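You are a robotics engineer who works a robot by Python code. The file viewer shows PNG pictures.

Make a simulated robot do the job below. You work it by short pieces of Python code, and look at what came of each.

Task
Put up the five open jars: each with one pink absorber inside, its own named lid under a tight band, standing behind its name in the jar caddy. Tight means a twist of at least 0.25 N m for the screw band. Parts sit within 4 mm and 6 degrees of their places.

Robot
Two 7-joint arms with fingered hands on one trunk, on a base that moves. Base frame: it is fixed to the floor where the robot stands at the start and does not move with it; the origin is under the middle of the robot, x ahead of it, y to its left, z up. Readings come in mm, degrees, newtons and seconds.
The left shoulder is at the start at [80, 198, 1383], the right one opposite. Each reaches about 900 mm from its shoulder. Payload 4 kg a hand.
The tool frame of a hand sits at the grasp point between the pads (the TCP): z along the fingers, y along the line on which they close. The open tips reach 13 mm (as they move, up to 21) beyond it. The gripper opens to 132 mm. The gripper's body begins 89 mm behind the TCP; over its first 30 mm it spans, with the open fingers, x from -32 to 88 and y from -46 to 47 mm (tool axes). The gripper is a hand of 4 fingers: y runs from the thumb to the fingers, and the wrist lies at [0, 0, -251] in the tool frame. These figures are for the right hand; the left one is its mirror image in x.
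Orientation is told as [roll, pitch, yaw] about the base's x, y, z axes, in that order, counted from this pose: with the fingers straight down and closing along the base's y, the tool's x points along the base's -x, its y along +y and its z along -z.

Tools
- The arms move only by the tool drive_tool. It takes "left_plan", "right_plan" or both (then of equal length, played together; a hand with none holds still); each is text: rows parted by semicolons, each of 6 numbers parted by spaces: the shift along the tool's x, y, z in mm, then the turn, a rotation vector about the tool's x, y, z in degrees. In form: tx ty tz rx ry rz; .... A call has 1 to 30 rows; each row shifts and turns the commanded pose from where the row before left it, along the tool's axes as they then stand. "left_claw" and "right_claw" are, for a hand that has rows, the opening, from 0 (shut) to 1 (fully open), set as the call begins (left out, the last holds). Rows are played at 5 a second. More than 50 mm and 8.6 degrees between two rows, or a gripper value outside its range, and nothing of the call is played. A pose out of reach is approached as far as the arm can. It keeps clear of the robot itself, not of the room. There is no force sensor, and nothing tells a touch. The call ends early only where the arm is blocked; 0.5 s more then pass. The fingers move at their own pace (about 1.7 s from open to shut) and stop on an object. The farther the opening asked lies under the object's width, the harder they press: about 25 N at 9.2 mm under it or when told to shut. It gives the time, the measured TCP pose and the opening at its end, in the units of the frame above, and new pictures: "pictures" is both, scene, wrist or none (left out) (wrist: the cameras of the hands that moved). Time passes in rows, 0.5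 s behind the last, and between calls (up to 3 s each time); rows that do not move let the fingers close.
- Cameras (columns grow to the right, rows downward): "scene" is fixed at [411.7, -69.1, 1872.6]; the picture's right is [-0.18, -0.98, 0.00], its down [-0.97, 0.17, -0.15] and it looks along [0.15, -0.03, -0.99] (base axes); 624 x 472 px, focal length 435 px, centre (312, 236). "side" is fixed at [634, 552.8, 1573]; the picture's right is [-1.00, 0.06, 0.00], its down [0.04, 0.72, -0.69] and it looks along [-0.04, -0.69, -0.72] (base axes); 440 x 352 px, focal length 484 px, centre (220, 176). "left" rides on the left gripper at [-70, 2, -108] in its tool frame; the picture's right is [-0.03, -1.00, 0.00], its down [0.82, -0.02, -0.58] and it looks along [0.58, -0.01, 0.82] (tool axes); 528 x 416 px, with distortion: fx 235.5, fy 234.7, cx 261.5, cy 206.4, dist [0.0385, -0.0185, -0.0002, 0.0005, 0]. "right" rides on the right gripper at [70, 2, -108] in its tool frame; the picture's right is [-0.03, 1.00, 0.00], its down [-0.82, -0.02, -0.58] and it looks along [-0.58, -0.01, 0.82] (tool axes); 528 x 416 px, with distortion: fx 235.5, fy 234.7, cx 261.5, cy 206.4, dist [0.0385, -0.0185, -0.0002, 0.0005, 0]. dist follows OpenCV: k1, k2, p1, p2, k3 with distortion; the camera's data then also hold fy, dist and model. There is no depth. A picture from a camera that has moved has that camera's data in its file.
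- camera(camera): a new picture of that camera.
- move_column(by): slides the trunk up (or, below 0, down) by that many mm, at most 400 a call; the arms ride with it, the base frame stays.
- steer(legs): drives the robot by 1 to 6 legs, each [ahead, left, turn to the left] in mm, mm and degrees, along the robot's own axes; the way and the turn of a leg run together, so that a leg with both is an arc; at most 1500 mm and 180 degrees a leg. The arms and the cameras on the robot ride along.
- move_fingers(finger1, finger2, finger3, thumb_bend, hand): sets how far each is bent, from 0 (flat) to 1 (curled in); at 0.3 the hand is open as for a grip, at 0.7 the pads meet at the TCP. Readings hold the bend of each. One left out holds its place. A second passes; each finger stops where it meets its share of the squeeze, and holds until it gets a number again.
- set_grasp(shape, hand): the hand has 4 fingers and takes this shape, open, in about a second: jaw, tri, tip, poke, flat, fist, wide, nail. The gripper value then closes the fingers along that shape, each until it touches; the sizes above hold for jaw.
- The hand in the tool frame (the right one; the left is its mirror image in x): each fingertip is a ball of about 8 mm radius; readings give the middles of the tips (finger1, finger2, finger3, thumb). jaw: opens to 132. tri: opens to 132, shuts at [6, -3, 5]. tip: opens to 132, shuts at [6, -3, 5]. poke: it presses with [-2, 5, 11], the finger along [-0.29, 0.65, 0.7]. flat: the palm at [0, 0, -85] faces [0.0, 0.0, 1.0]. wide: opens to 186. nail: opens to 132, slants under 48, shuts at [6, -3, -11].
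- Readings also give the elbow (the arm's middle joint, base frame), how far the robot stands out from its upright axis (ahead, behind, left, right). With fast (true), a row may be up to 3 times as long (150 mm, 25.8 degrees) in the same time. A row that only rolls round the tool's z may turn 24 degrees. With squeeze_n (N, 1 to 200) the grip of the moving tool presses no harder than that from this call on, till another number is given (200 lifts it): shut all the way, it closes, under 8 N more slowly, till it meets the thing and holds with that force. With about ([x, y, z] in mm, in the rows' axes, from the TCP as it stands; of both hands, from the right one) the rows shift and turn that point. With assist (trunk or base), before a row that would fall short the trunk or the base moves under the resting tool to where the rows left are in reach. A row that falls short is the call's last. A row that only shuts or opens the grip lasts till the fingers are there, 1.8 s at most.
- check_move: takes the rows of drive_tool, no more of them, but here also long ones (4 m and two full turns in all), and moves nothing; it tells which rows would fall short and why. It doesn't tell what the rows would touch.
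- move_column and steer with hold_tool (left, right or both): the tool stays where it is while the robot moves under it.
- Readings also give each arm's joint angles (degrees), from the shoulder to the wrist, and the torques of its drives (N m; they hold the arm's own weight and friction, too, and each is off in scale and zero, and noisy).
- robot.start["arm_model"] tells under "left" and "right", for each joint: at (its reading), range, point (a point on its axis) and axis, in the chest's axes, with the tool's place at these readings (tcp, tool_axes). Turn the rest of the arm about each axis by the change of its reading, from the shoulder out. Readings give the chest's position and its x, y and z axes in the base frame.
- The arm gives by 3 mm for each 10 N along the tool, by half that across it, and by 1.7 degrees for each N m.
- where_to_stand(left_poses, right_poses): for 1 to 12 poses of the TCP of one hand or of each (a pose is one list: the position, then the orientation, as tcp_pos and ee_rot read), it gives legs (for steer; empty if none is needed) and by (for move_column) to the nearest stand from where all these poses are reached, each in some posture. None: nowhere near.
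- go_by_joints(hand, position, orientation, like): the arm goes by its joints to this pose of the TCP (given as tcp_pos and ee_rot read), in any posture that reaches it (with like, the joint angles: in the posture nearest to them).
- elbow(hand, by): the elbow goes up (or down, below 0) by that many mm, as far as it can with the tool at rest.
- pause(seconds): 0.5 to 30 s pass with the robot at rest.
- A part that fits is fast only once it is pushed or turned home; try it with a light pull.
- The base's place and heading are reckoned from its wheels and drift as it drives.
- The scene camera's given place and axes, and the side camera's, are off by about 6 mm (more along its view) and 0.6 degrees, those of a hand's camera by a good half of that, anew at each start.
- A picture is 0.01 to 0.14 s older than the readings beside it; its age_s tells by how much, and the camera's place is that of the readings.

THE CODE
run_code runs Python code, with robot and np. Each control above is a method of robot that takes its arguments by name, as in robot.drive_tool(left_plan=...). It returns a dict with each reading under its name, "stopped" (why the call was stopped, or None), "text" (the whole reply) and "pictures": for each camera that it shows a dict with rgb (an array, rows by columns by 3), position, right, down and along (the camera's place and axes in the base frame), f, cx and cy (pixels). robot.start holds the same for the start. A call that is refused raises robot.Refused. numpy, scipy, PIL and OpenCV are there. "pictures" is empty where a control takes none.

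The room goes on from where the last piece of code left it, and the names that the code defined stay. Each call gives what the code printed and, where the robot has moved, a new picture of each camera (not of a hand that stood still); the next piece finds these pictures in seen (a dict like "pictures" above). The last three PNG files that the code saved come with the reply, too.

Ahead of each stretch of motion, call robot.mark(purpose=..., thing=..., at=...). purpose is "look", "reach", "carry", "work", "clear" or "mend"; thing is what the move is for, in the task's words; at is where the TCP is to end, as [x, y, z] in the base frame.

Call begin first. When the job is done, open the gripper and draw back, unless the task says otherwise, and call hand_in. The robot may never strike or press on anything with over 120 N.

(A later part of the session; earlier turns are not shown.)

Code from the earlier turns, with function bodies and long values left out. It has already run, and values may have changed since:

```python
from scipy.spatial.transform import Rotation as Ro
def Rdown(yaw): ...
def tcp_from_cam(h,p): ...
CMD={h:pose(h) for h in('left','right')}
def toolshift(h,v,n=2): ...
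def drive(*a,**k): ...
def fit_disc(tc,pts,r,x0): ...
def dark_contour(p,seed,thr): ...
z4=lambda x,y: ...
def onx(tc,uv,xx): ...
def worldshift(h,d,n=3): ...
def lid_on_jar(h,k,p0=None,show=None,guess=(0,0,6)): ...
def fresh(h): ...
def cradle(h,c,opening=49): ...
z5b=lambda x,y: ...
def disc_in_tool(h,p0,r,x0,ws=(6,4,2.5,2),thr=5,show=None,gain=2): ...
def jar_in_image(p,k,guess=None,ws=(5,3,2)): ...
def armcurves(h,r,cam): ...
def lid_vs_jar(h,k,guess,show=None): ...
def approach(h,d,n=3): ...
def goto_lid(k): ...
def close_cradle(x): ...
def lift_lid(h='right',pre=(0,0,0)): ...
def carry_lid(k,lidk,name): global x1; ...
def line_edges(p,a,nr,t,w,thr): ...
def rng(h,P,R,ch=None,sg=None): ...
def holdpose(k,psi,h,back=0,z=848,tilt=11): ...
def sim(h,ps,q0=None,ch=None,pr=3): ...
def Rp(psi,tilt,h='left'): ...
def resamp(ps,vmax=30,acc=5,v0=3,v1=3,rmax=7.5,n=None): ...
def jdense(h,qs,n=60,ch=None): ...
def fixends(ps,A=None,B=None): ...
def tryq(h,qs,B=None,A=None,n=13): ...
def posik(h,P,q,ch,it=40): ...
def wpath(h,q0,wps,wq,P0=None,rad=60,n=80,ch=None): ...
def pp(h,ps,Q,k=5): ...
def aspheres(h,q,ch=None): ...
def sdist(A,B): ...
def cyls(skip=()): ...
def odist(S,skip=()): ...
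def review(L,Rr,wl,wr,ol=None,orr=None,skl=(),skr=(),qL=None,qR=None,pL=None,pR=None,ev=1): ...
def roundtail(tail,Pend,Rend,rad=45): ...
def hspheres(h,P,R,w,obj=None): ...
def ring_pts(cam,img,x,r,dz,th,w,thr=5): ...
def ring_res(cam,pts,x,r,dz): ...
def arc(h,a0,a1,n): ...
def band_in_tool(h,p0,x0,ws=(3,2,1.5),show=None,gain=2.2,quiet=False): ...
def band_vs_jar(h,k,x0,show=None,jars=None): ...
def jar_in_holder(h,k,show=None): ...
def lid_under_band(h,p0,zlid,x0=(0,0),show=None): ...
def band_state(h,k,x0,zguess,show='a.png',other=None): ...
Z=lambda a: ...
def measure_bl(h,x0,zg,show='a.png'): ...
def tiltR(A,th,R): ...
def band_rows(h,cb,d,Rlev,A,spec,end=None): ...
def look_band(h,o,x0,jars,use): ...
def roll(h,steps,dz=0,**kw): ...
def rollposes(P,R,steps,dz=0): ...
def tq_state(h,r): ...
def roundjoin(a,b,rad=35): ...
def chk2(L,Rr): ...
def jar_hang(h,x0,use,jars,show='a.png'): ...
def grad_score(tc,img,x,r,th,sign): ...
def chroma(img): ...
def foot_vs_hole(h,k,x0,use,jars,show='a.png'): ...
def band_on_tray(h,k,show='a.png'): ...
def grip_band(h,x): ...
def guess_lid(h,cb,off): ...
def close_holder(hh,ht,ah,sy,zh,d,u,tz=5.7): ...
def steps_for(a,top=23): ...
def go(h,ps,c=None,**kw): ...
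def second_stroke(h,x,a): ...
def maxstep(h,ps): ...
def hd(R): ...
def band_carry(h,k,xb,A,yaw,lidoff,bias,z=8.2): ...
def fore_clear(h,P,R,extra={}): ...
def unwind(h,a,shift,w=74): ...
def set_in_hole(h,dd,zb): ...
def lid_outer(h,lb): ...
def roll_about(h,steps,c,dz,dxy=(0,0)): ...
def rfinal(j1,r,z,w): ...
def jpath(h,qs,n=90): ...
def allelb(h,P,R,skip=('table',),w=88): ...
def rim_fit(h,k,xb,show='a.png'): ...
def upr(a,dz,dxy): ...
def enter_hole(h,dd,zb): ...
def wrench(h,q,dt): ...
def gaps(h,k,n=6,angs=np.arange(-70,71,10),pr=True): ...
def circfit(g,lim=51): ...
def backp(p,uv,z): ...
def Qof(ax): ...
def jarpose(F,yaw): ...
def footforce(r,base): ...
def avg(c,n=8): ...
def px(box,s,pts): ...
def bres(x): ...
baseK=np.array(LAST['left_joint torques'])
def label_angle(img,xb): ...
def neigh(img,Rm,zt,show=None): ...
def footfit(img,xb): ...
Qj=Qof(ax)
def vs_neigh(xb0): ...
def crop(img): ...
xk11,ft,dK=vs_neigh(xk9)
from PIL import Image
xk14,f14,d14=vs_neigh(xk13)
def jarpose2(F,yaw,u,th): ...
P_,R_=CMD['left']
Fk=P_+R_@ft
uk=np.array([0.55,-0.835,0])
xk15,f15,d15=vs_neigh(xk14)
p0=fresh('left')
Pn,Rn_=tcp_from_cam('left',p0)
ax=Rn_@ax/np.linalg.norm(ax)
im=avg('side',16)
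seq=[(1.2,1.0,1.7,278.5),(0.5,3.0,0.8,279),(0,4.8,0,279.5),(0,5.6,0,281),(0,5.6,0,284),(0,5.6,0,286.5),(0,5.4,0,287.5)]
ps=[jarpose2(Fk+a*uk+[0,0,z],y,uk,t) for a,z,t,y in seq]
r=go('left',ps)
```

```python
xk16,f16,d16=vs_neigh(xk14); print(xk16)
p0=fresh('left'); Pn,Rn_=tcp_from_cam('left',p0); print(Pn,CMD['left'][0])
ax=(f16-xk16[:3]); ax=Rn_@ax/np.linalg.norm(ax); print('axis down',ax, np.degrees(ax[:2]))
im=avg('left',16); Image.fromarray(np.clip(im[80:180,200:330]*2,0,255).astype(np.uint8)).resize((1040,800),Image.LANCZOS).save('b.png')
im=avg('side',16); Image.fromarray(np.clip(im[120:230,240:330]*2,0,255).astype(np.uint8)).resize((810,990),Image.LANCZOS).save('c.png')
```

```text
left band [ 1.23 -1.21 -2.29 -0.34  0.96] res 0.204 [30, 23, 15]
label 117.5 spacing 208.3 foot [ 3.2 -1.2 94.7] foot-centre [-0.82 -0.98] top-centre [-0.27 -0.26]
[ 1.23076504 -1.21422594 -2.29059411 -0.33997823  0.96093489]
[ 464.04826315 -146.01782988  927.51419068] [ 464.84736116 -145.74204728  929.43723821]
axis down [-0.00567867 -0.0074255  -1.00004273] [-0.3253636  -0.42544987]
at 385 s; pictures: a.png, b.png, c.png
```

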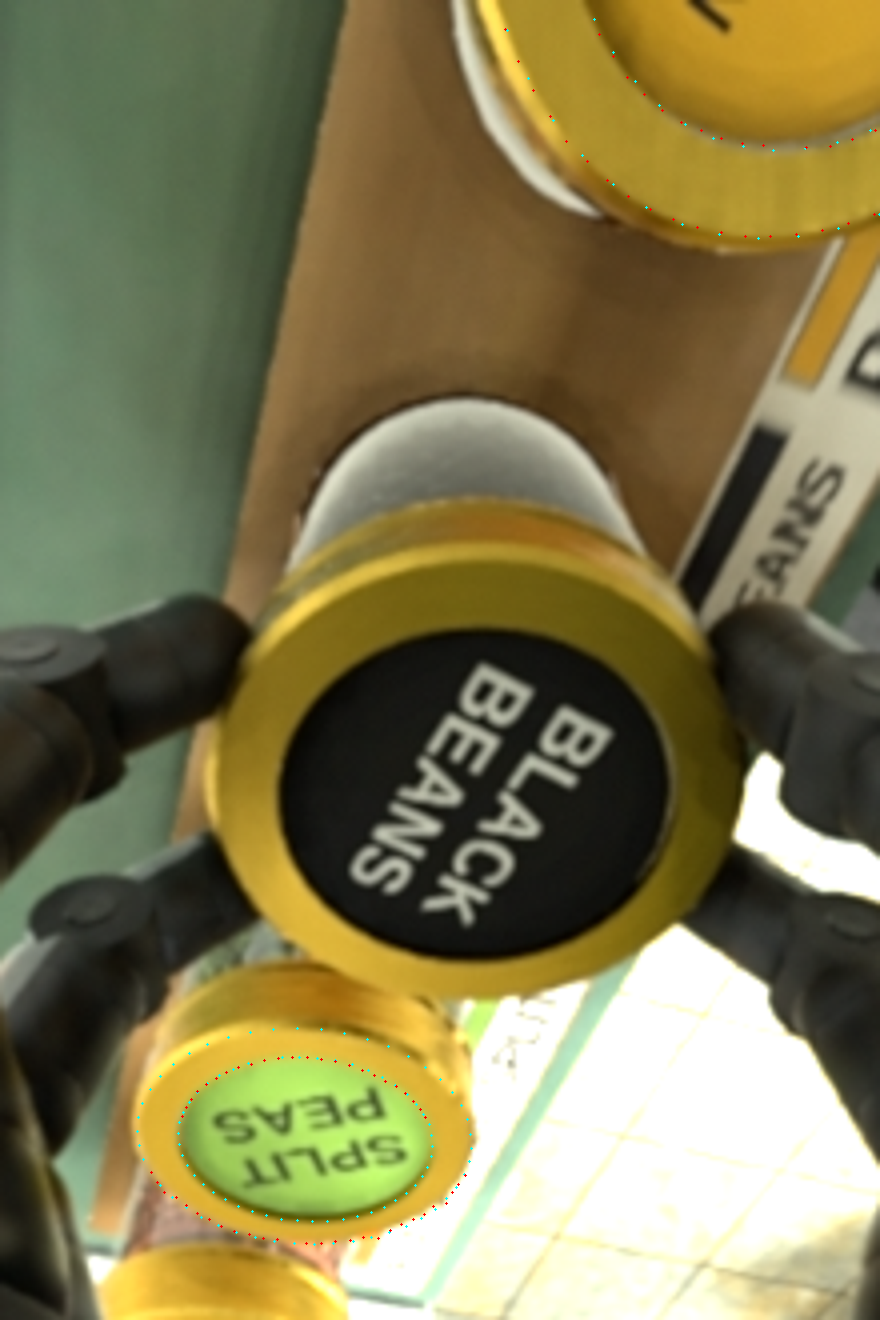

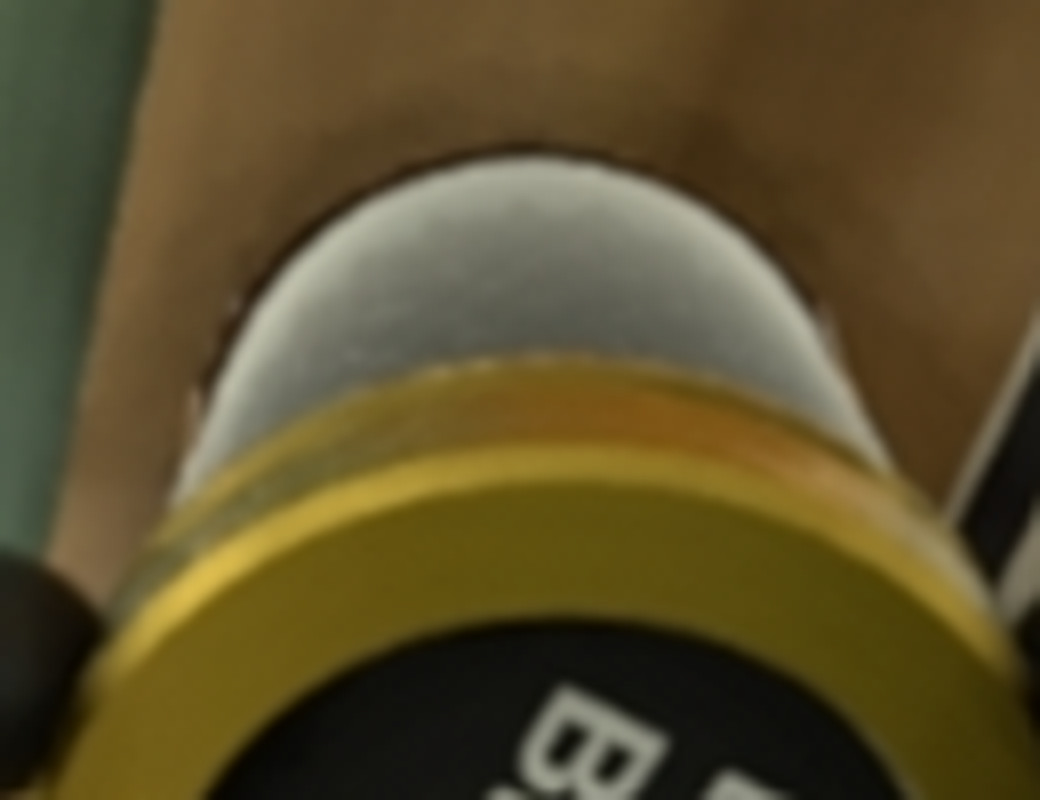

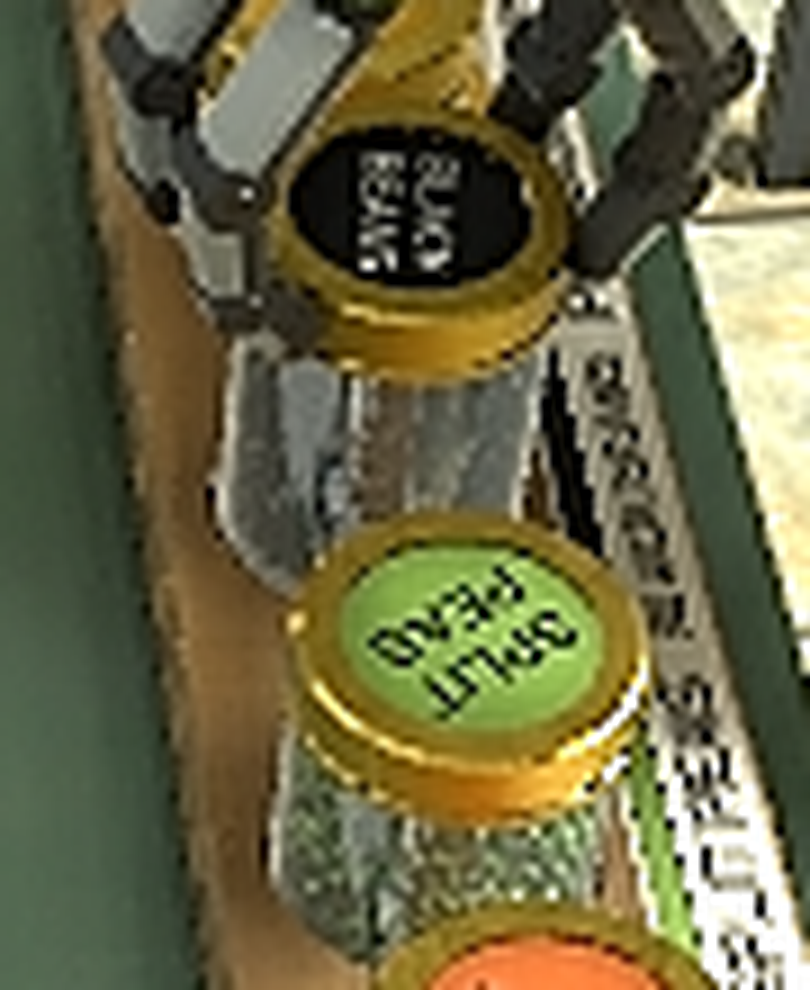

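```python
robot.mark(purpose="mend",thing="screw band of the black beans jar: tighten it again",at=[464,-146,927])
Fw=Fk+np.array([-0.3,0.1,0])
seq=[(4.2,286),(3.0,284),(2.2,282),(1.8,280),(1.8,278.5),(1.8,277.3),(1.8,276.7)]
ps=[jarpose(Fw+[0,0,z],y) for z,y in seq]
r=go('left',ps)
footforce(r,baseK); tq_state('left',r)
```

```text
t 386.9 stopped None chest [193.6, -158.5, 1312.8]
  left [465.5, -146.7, 928.6] [-0.3, -1.2, -82.0] err [1.2, -0.9, 2.8] [-0.19, 0.13, 1.3] w 57.9 
    q [-43.1, -57.4, 85.1, 85.9, 61.6, -148.5, 112.2] tq [-0.9, 3.69, 8.11, 6.12, 0.3, -0.5, -1.1] 
    tips [[-18.5, 36.4, 5.5], [17.6, 36.2, 5.4], [18.0, -37.9, 5.1], [-19.3, -37.1, 5.1]]
force on foot [ 1.9 -1.3  2.7] res [ -2.2   2.5   0.6  -2.2   1.6  -1.6 -21.5]
  j7 112.2 tq7 -1.1 lag 1.3 z 928.6 w 57.9 tips x [-18.5, 17.6, 18.0, -19.3] | holder [-0.02, 7.08, 11.36, 8.67, 0.71, 0.22, 0.05] (38, 8)
at 387 s; pictures: scene, left, side
```

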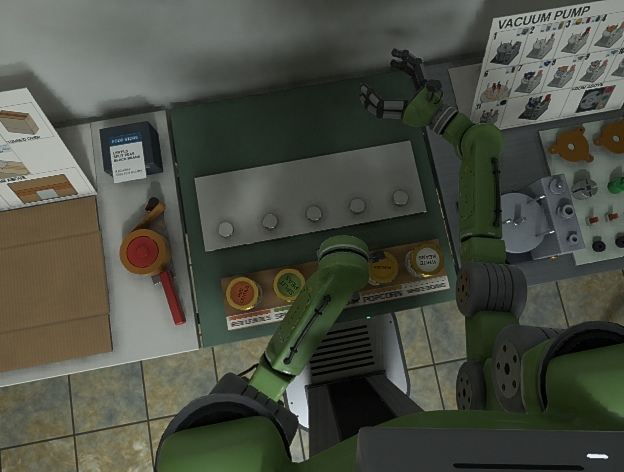

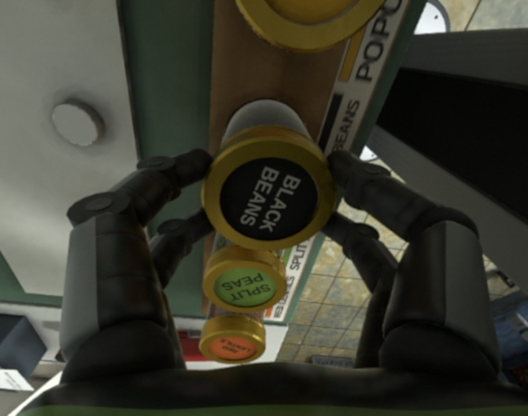

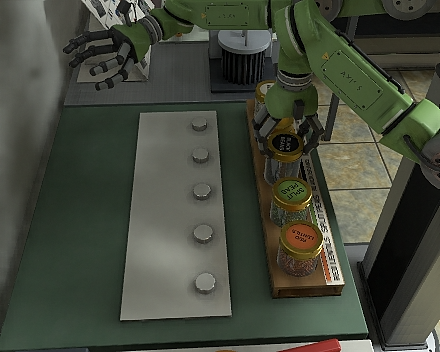

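```python
xk17,f17,d17=vs_neigh(xk14); print(xk17)
p0=fresh('left'); Pn,Rn_=tcp_from_cam('left',p0); print(Pn,CMD['left'][0])
ax=(f17-xk17[:3]); ax=Rn_@ax/np.linalg.norm(ax); print('axis down',ax, np.degrees(ax[:2]))
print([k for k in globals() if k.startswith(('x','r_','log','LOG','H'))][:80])
```

```text
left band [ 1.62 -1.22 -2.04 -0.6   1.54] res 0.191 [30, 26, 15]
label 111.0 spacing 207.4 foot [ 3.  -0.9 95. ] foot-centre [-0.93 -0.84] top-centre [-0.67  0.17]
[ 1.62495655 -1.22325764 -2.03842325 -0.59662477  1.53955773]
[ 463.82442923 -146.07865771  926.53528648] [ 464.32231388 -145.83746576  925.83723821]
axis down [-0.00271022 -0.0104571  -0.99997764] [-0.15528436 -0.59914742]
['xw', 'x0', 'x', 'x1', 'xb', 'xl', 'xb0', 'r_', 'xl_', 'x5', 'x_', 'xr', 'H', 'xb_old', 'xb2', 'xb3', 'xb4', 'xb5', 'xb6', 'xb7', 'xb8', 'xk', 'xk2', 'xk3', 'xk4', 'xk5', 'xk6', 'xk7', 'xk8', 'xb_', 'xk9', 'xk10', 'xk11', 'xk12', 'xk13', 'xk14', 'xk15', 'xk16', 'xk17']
at 387 s; pictures: a.png
```

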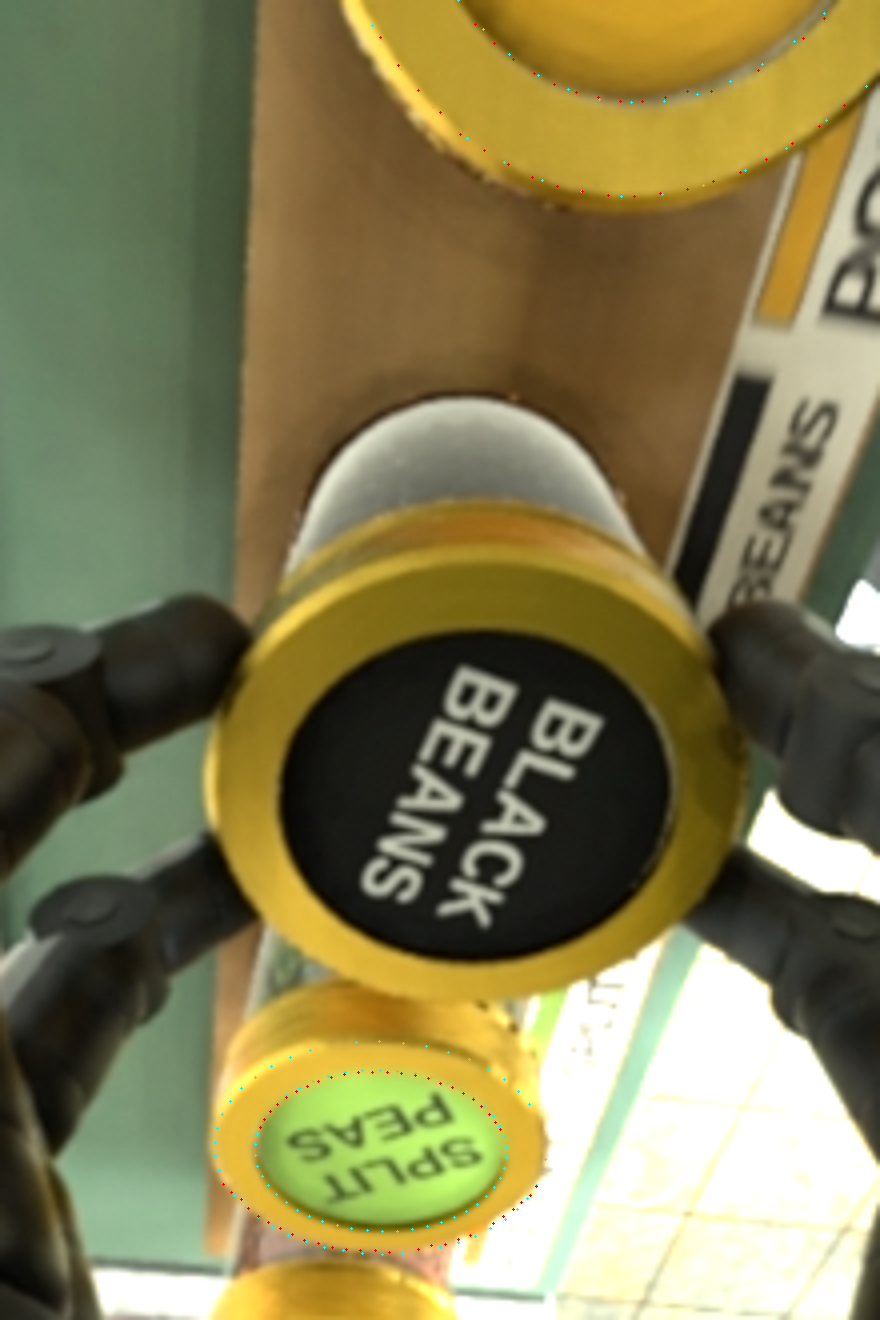

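```python
robot.mark(purpose="mend",thing="black beans jar: draw it out of the wedge",at=[464,-146,935])
seq=[(3.0,278),(4.5,279),(6.5,279.2),(8.5,279.2),(10.5,279.2),(11.5,279.2)]
ps=[jarpose(Fw+[0,0,z],y) for z,y in seq]
r=go('left',ps)
footforce(r,baseK); tq_state('left',r)
```

```text
t 388.3 stopped None chest [194.6, -159.2, 1311.2]
  left [464.1, -144.7, 936.2] [-0.3, -1.1, -80.9] err [-0.3, 1.1, 0.7] [-0.1, 0.14, -0.1] w 57.9 
    q [-42.9, -59.1, 87.7, 85.5, 62.3, -149.3, 113.9] tq [-0.06, 3.32, 10.06, 8.18, 0.17, -0.15, -0.28] 
    tips [[-18.5, 36.4, 5.5], [17.6, 36.2, 5.4], [18.0, -37.9, 5.1], [-18.2, -36.5, 4.4]]
force on foot [ 1.  -0.5 -0.7] res [-0.3 -1.2  0.8 -0.1 -0.3  0.3 -0.9]
  j7 113.9 tq7 -0.28 lag -0.1 z 936.2 w 57.9 tips x [-18.5, 17.6, 18.0, -18.2] | holder [-0.06, 6.8, 11.36, 8.83, 0.74, 0.2, 0.03] (38, 8)
at 388 s; pictures: scene, left, side
```

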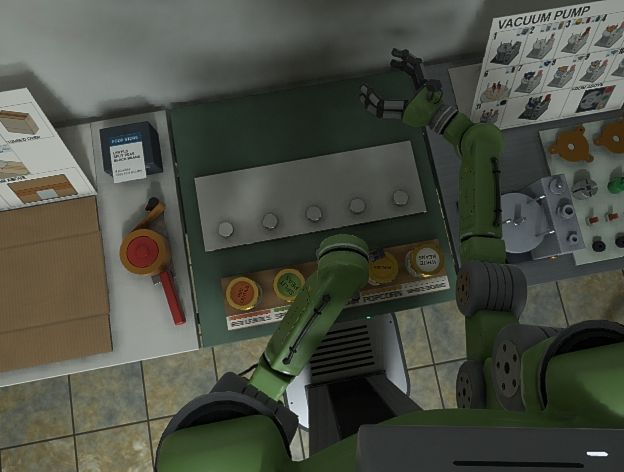

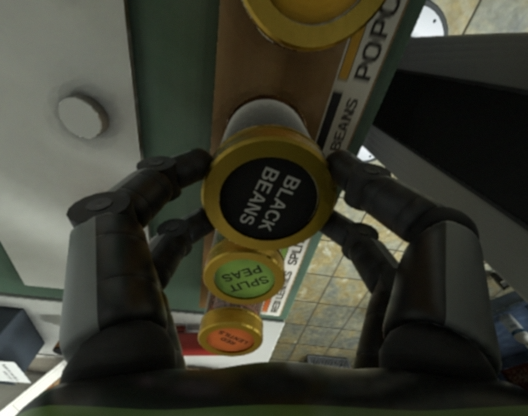

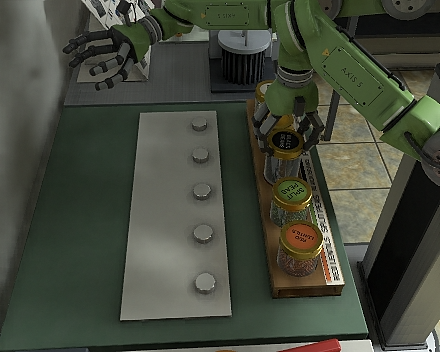

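```python
xk18,f18,d18=vs_neigh(xk14); print(xk18)
p0=fresh('left'); Pn,Rn_=tcp_from_cam('left',p0); print(Pn,CMD['left'][0])
ax=(f18-xk18[:3]); ax=Rn_@ax/np.linalg.norm(ax); print('axis down',ax, np.degrees(ax[:2]))
ax=(f18-xk18[:3]); ax=CMD['left'][1]@ax/np.linalg.norm(ax); print('axis down by cmd',np.degrees(ax[:2]))
print(np.degrees(Ro.from_matrix(Qj).as_rotvec()))
print(robot.start['arm_model']['left'].keys() if isinstance(robot.start['arm_model']['left'],dict) else '')
am=robot.start['arm_model']['left']
try:
    print([j['range'] for j in am['joints']])
except Exception as e: print(am)
im=avg('side',16); Image.fromarray(np.clip(im[120:230,240:330]*2,0,255).astype(np.uint8)).resize((810,990),Image.LANCZOS).save('c.png')
```

```text
left band [ 1.5  -1.11 -2.09 -0.59  0.9 ] res 0.183 [30, 25, 15]
label 112.0 spacing 208.7 foot [ 2.6 -0.8 94.9] foot-centre [-0.13  0.04] top-centre [0.07 1.08]
[ 1.50256621 -1.10608397 -2.09032222 -0.58775988  0.89693611]
[ 463.95455645 -145.13076133  935.06506178] [ 464.37762265 -145.79606057  935.53723821]
axis down [-0.00207968 -0.01071849 -0.99991013] [-0.11915678 -0.61412451]
axis down by cmd [ 0.09063872 -0.38936869]
[ 0.14851551 -1.02450018  0.        ]
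dict_keys(['at', 'range', 'point', 'axis', 'slides', 'tcp', 'tool_axes'])
{'at': [-12.94, -54.17, 93.12, 74.38, 118.58, 149.51, -138.47], 'range': [[-107.0, 107.0], [-66.0, 124.0], [-26.0, 95.0], [2.0, 147.0], [-164.0, 164.0], [-164.0, 164.0], [-172.0, 172.0]], 'point': [[78.9, 197.7, 100.2], [79.0, 197.7, 0.2], [-53.6, 228.2, -98.2], [76.6, 198.2, -206.1], [177.9, 174.9, -200.5], [363.6, 132.3, -118.2], [363.6, 132.3, -188.2]], 'axis': [[-0.0007, 0.0001, 1.0], [-0.224, -0.9746, -0.0001], [-0.224, -0.9746, -0.0001], [-0.224, -0.9746, -0.0001], [-0.8947, 0.2056, -0.3966], [-0.6486, 0.5741, 0.4997], [-0.0007, 0.0, 1.0]], 'slides': [False, False, False, False, False, False, False], 'tcp': [363.7, 132.3, -369.5], 'tool_axes': [[-1.0, -0.0001, -0.0007], [-0.0001, 1.0, 0.0], [0.0007, 0.0, -1.0]]}
at 388 s; pictures: a.png, c.png
```

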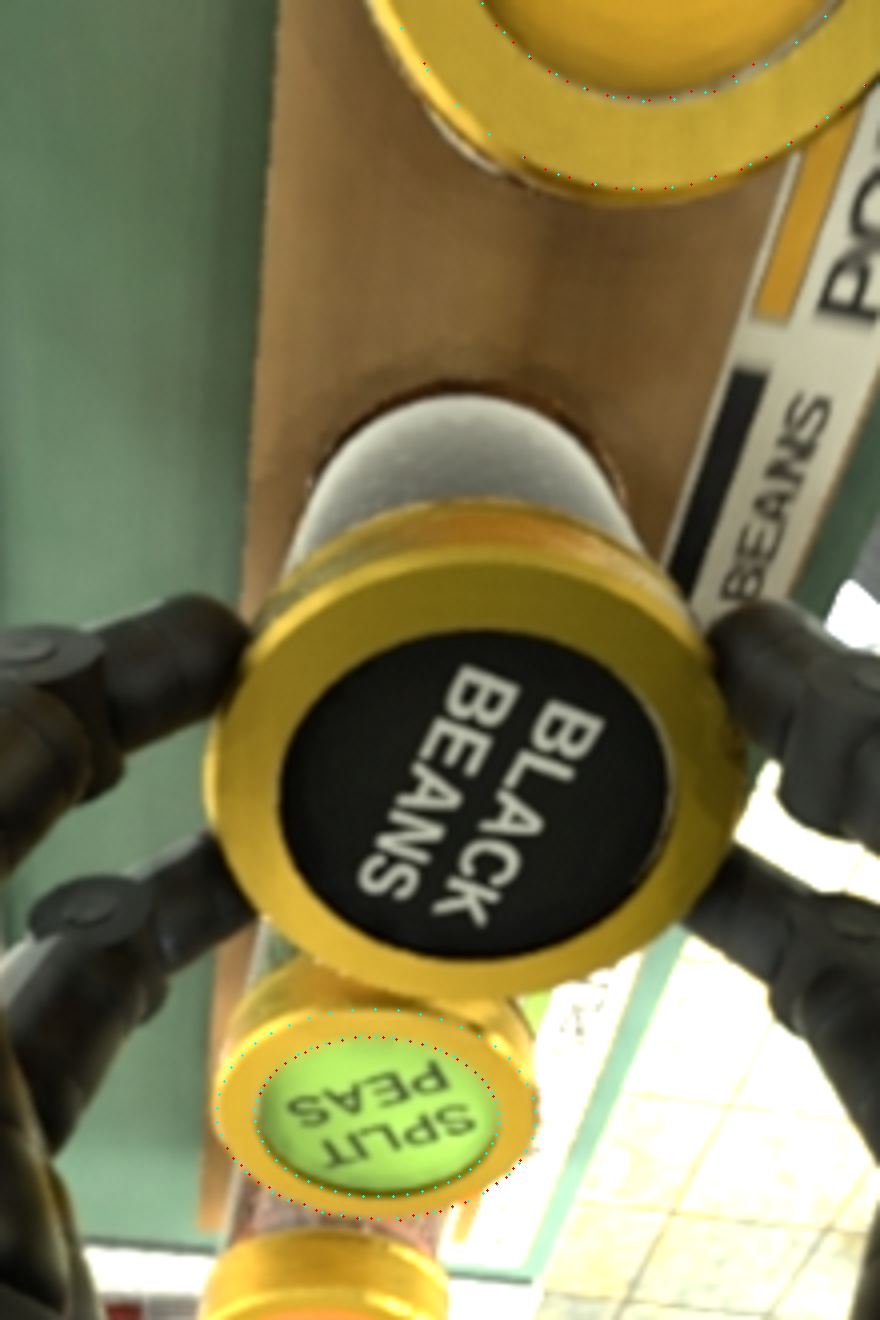

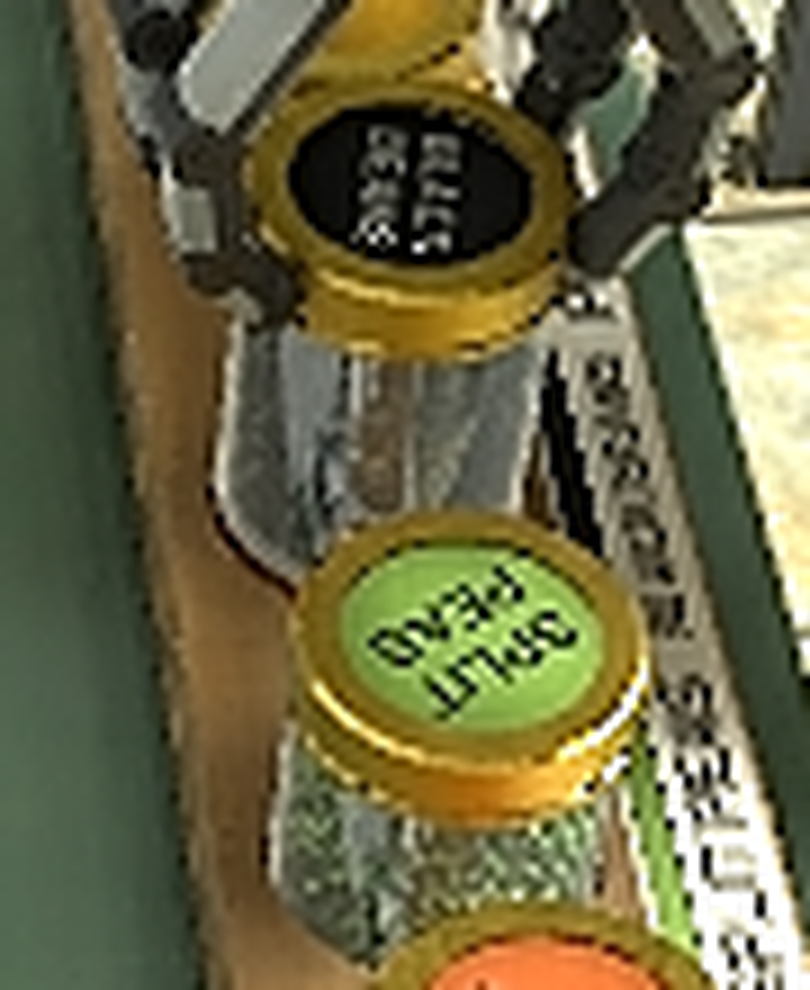

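```python
robot.mark(purpose="carry",thing="black beans jar into its place in the jar caddy",at=[464,-146,905])
uy=np.array([0,-1.,0]); F2=Fw+np.array([-0.1,0,0])
seq=[(11.3,282,.15),(10.8,285.5,.3),(9.8,288,.4),(8,288.3,.4),(6,288.3,.4),(4.2,288.3,.4),(2.6,288.3,.4),(1.2,288.3,.4),(0,288.3,.4)]
ps=[jarpose2(F2+[0,0,z],y,uy,t) for z,y,t in seq]
r=go('left',ps)
footforce(r,baseK); tq_state('left',r)
```

```text
t 390.6 stopped None chest [194.2, -159.7, 1312.7]
  left [464.1, -146.6, 929.8] [0.2, -0.9, -71.7] err [-0.4, -0.3, 5.8] [-0.17, -0.29, 0.0] w 57.9 
    q [-44.2, -59.8, 88.2, 84.1, 58.5, -145.7, 120.9] tq [-0.35, 0.18, 5.1, 3.73, 0.35, 0.14, -0.21] 
    tips [[-18.1, 35.7, 4.0], [18.0, 36.2, 3.0], [18.0, -37.9, 5.1], [-18.2, -36.5, 4.4]]
force on foot [ 0.6  0.7 13.7] res [-0.7 -1.   1.9 -1.4 -0.3  0.2  0.9]
  j7 120.9 tq7 -0.21 lag 0.0 z 929.8 w 57.9 tips x [-18.1, 18.0, 18.0, -18.2] | holder [0.0, 6.82, 11.65, 8.7, 0.71, 0.23, 0.05] (38, 8)
at 391 s; pictures: scene, left, side
```

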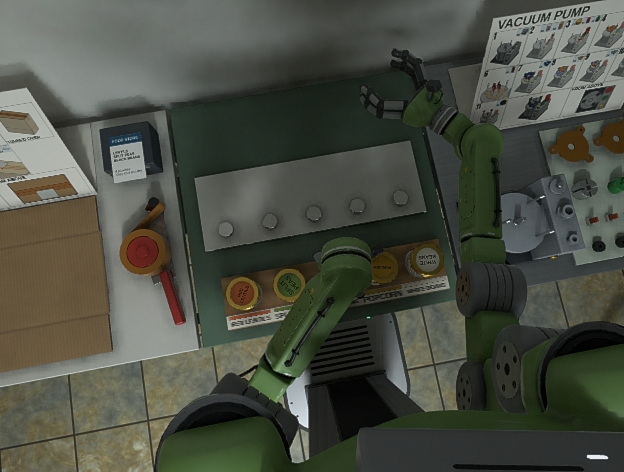

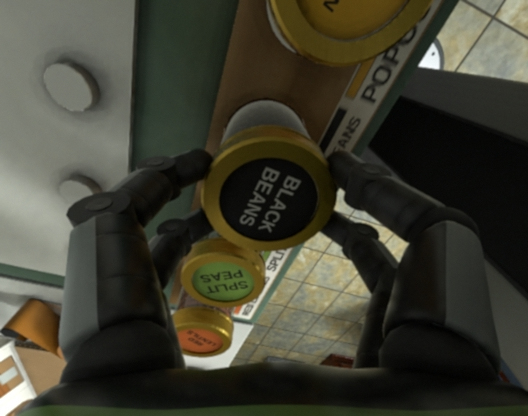

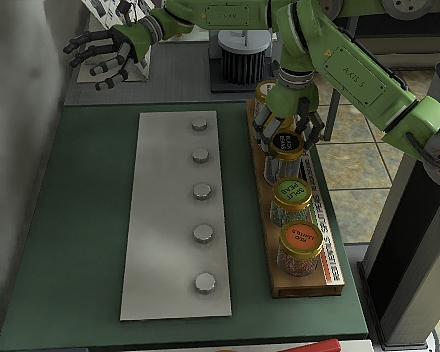

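```python
xk19,f19,d19=vs_neigh(xk14); print(xk19)
p0=fresh('left'); Pn,Rn_=tcp_from_cam('left',p0); print(Pn,CMD['left'][0])
ax=(f19-xk19[:3]); ax=Rn_@ax/np.linalg.norm(ax); print('axis down',ax, np.degrees(ax[:2]))
img19=avg('left',24); Image.fromarray(np.clip(img19[80:180,200:330]*2,0,255).astype(np.uint8)).resize((1040,800),Image.LANCZOS).save('b.png')
im=avg('side',16); Image.fromarray(np.clip(im[120:230,240:330]*2,0,255).astype(np.uint8)).resize((810,990),Image.LANCZOS).save('c.png')
```

```text
left band [ 1.44 -1.15 -2.88 -0.74  1.25] res 0.205 [30, 26, 15]
label 112.0 spacing 209.3 foot [ 3.4 -0.5 94.1] foot-centre [-0.37 -0.74] top-centre [-1.24 -1.36]
[ 1.44168967 -1.15460704 -2.87627264 -0.74467951  1.2548963 ]
[ 463.52065173 -148.13143892  929.82835405] [ 464.46250544 -146.28939972  924.02740647]
axis down [ 0.00898171  0.00645173 -0.99993467] [0.51461385 0.36965686]
at 391 s; pictures: a.png, b.png, c.png
```

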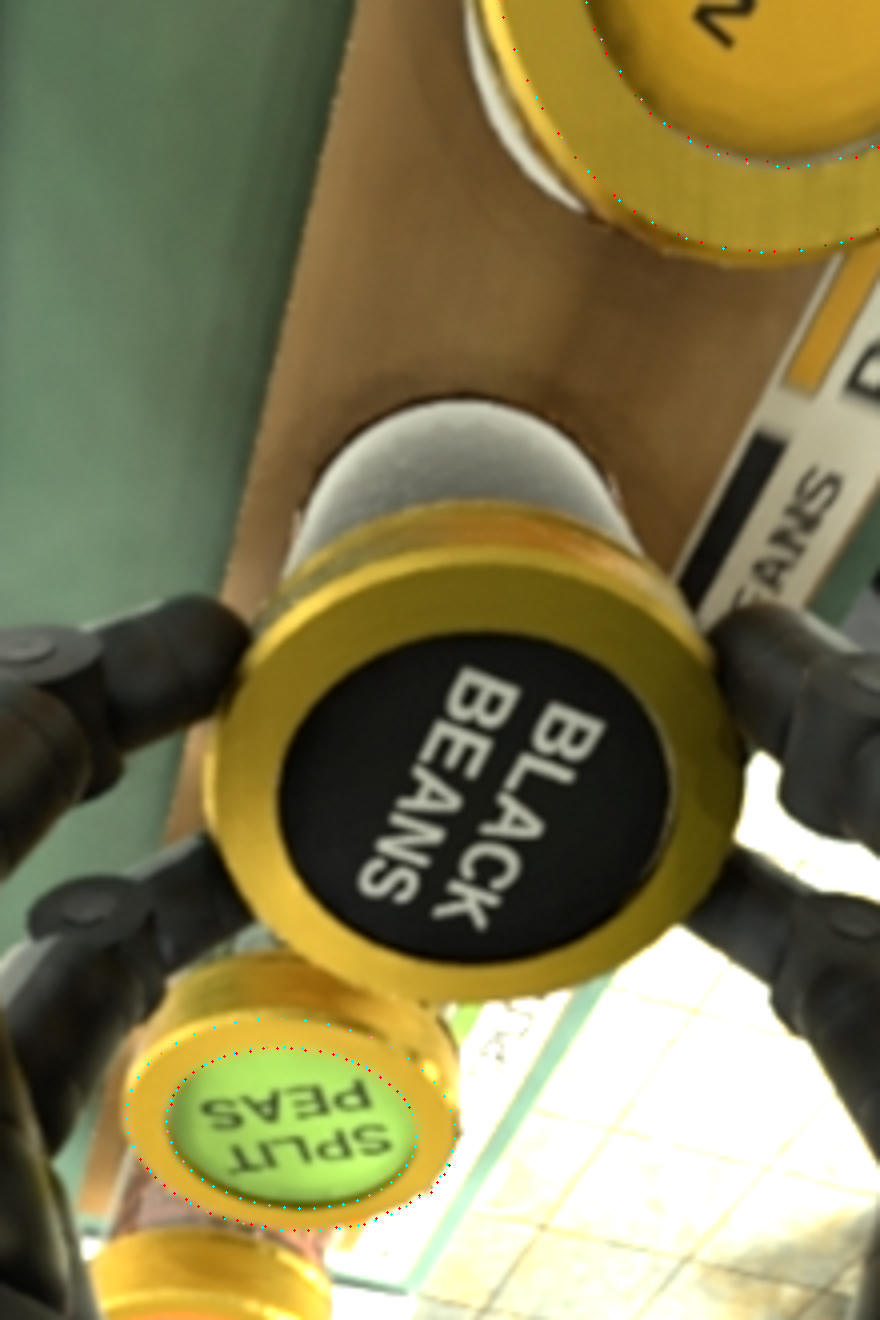

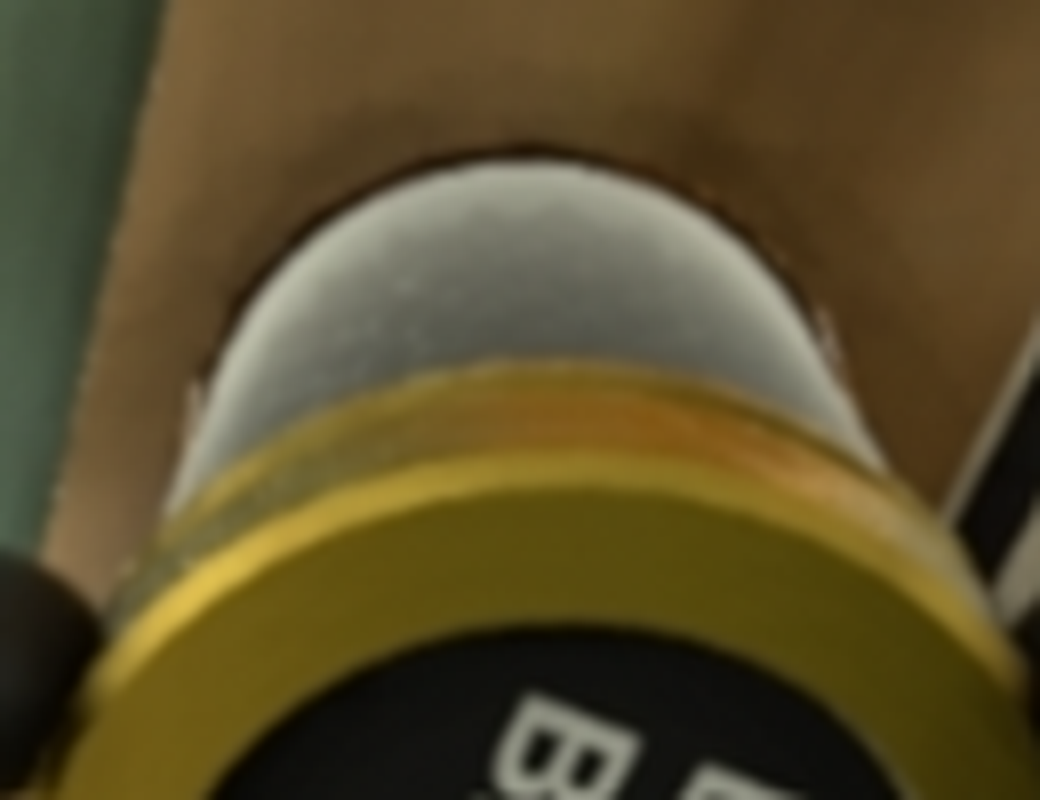

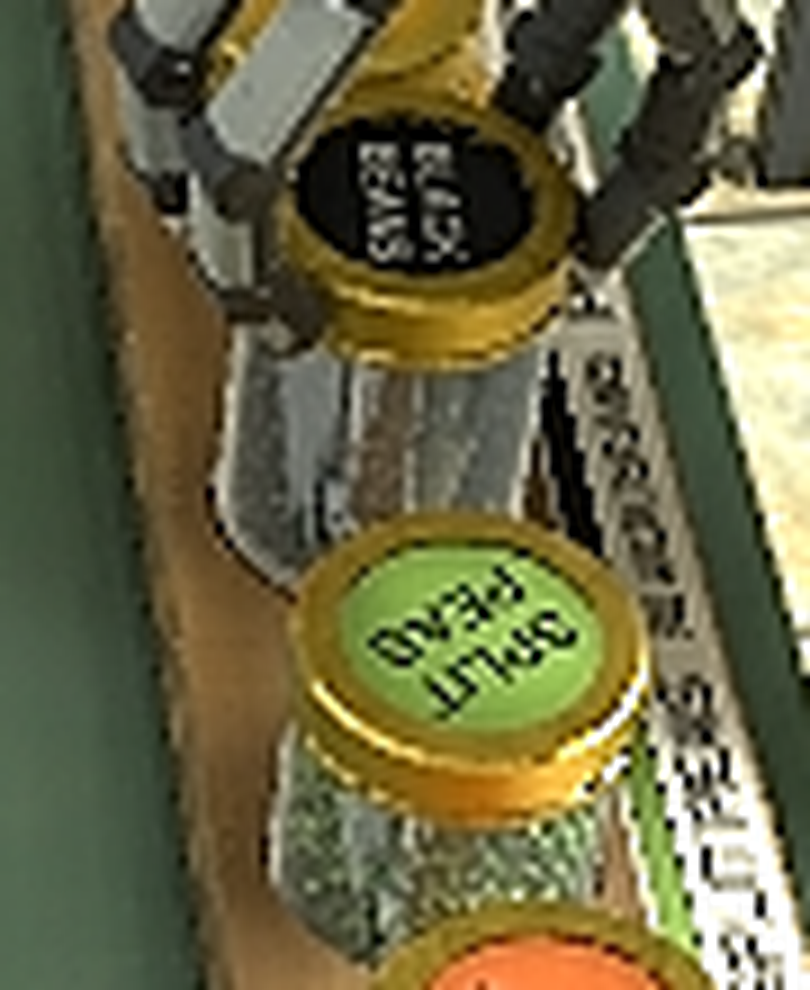

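```python
seq=[(0,0,2.5),(0,.1,4.6),(-.4,.2,5.2),(-.9,.3,5.0),(-1.3,.3,4.6),(-1.0,.3,3.6),(-.8,.3,2.4),(-.8,.3,1.2),(-.8,.3,0)]
ps=[jarpose2(F2+[x,y,z],288.3,uy,.3) for x,y,z in seq]
r=go('left',ps)
footforce(r,baseK); tq_state('left',r)
```

```text
t 392.9 stopped None chest [193.8, -159.5, 1312.8]
  left [464.3, -146.3, 929.7] [0.0, -1.3, -71.9] err [0.6, -0.5, 5.7] [-0.52, -0.23, -0.2] w 58.1 
    q [-43.6, -59.9, 88.0, 84.5, 58.5, -145.1, 120.0] tq [-0.54, 0.45, 4.86, 3.64, 0.41, 0.25, -0.19] 
    tips [[-18.1, 35.7, 4.0], [18.0, 36.2, 3.0], [18.0, -37.9, 5.1], [-18.2, -36.5, 4.4]]
force on foot [ 0.4  1.2 14.5] res [-0.9 -0.5  1.6 -1.4 -0.3  0.1  1.4]
  j7 120.0 tq7 -0.19 lag -0.2 z 929.7 w 58.1 tips x [-18.1, 18.0, 18.0, -18.2] | holder [0.01, 6.63, 11.44, 8.71, 0.72, 0.23, 0.05] (38, 8)
at 393 s; pictures: scene, side
```

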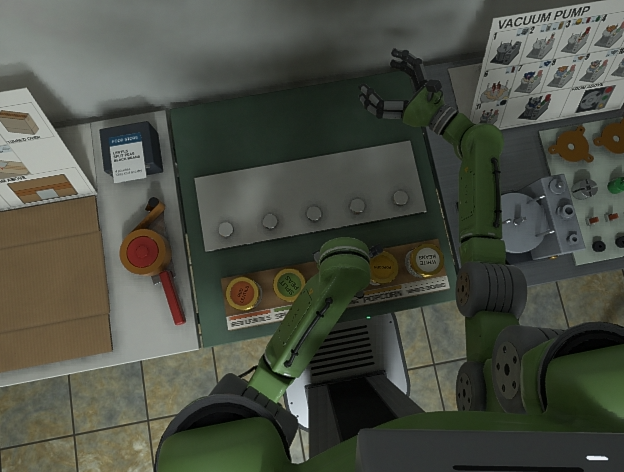

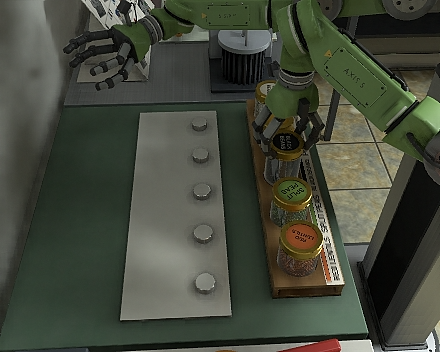

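```python
xk20,f20,d20=vs_neigh(xk14); print(xk20)
p0=fresh('left'); Pn,Rn_=tcp_from_cam('left',p0); print(Pn,CMD['left'][0])
ax=(f20-xk20[:3]); ax=Rn_@ax/np.linalg.norm(ax); print('axis down',ax, np.degrees(ax[:2]))
img20=avg('left',24); Image.fromarray(np.clip(img20[80:180,200:330]*2,0,255).astype(np.uint8)).resize((1040,800),Image.LANCZOS).save('b.png')
Image.fromarray(np.clip(128+4*(img20-img19),0,255).astype(np.uint8)).resize((1056,832),Image.LANCZOS).save('c.png')
```

```text
left band [ 1.38 -1.25 -3.07 -0.7   1.32] res 0.191 [30, 25, 15]
label 112.0 spacing 208.1 foot [ 3.7 -0.6 93.9] foot-centre [-0.47 -1.11] top-centre [-1.14 -1.12]
[ 1.38245425 -1.24691314 -3.07323041 -0.70286818  1.32171246]
[ 462.84191125 -147.2554494   929.02526185] [ 463.66250544 -145.82354088  924.03029863]
axis down [ 6.93337695e-03  1.68442751e-04 -1.00000763e+00] [0.39725324 0.00965106]
at 393 s; pictures: a.png, b.png, c.png
```

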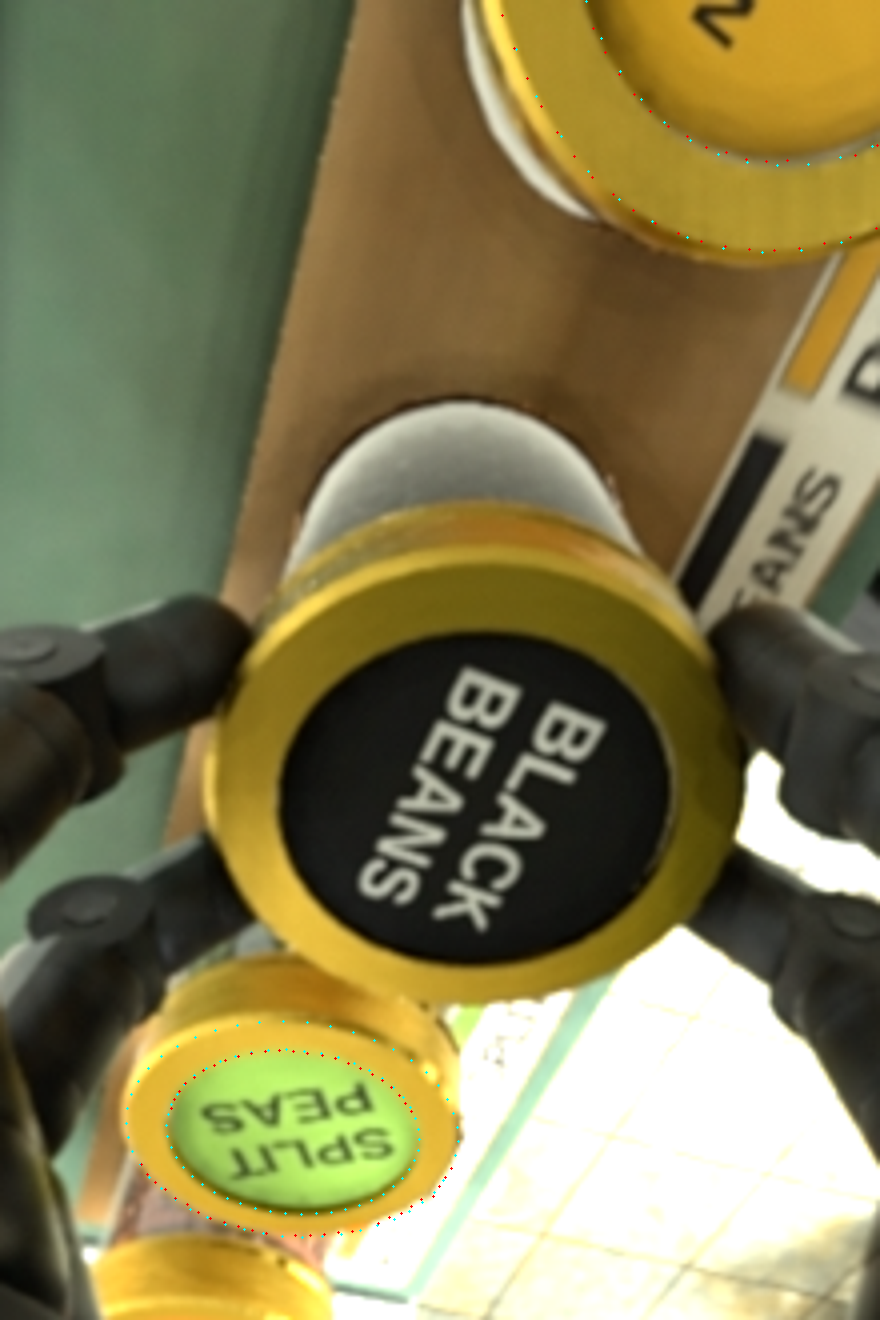

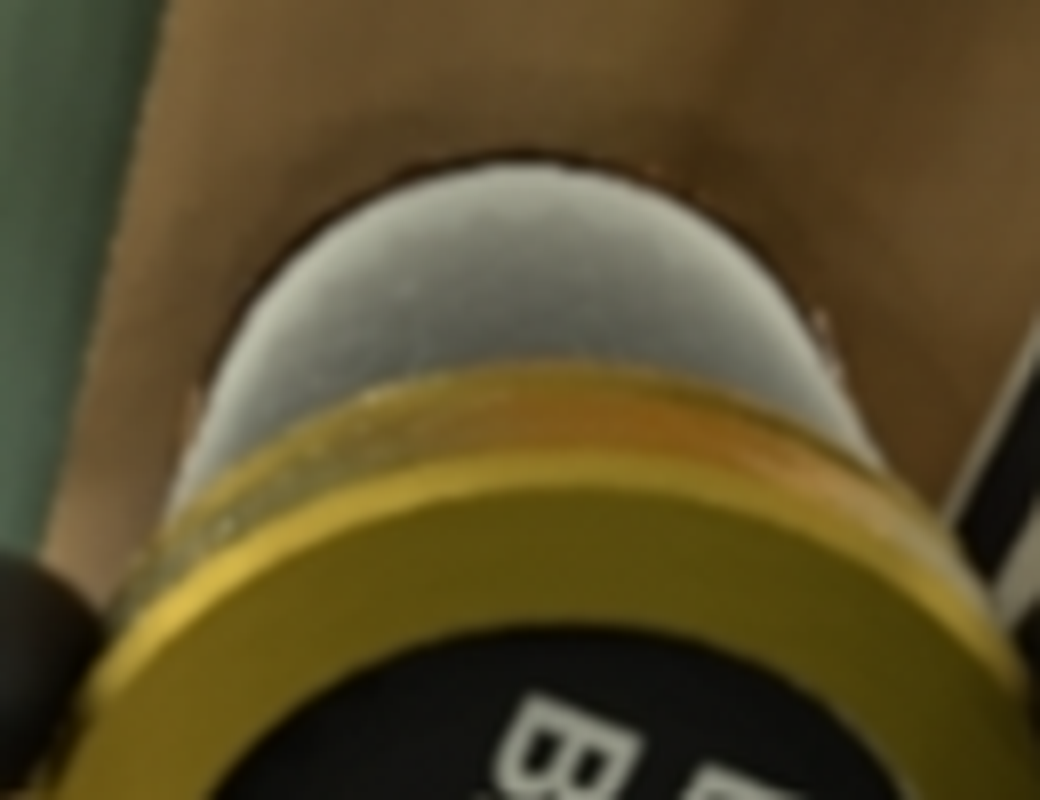

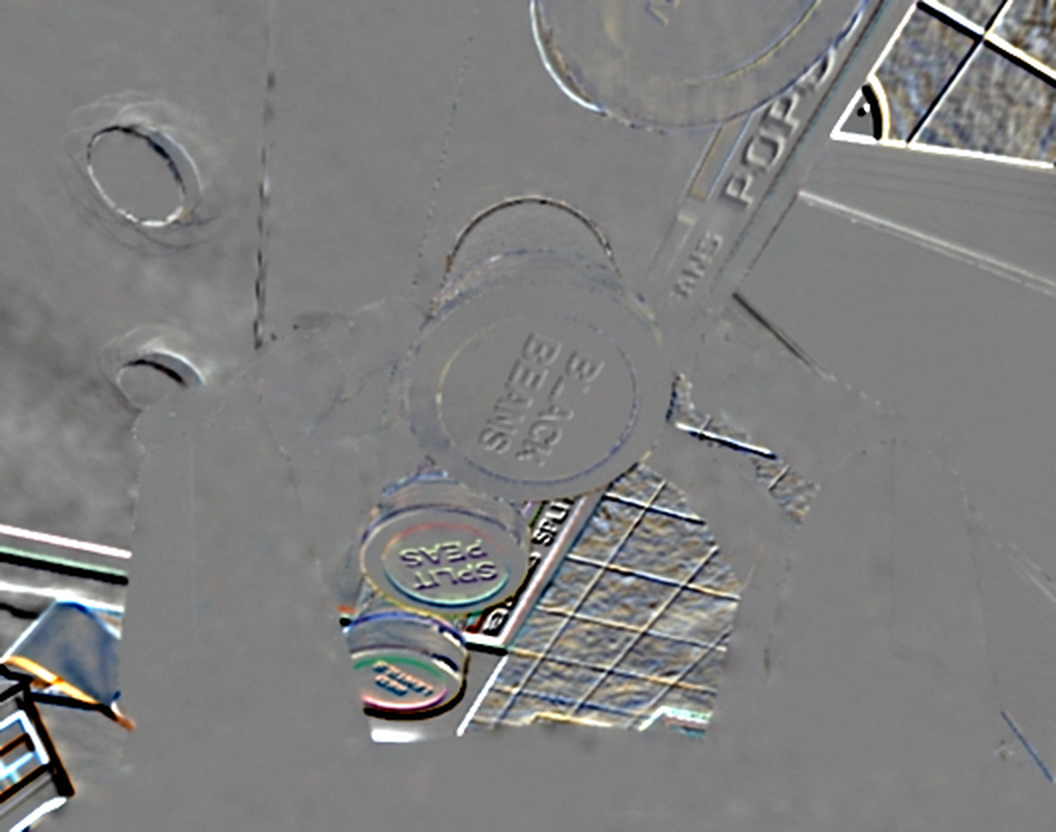

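```python
seq=[(-.7,.3,3.0,288.3),(-.6,.2,5.8,288.0),(-.5,.1,6.6,287.0),(-.5,.1,5.8,286.0),(-.5,.1,5.0,285.1),(-.4,.1,4.5,284.3),(-.3,.1,4.2,283.8),(-.3,.1,3.6,283.7),(-.3,.1,2.4,283.7),(-.3,.1,1.2,283.7),(-.3,.1,0,283.7)]
ps=[jarpose2(F2+[x,y,z],yw,uy,.2) for x,y,z,yw in seq]
r=go('left',ps)
footforce(r,baseK); tq_state('left',r)
```

```text
t 395.6 stopped None chest [194.1, -159.6, 1312.8]
  left [464.4, -146.3, 929.5] [0.0, -1.1, -76.1] err [0.3, -0.4, 5.5] [-0.24, -0.16, 0.2] w 58.1 
    q [-43.7, -59.5, 87.8, 84.5, 58.9, -145.7, 116.3] tq [-0.74, -0.11, 4.76, 3.65, 0.29, 0.16, -0.25] 
    tips [[-18.1, 35.7, 4.0], [18.0, 36.2, 3.0], [18.0, -37.9, 5.1], [-18.2, -36.5, 4.4]]
force on foot [ 0.2  0.9 14.7] res [-1.6 -1.4  1.7 -1.  -0.5  0.3 -0.1]
  j7 116.3 tq7 -0.25 lag 0.2 z 929.5 w 58.1 tips x [-18.1, 18.0, 18.0, -18.2] | holder [-0.05, 6.94, 11.18, 8.67, 0.71, 0.2, 0.06] (38, 8)
at 396 s; pictures: scene, left, side
```

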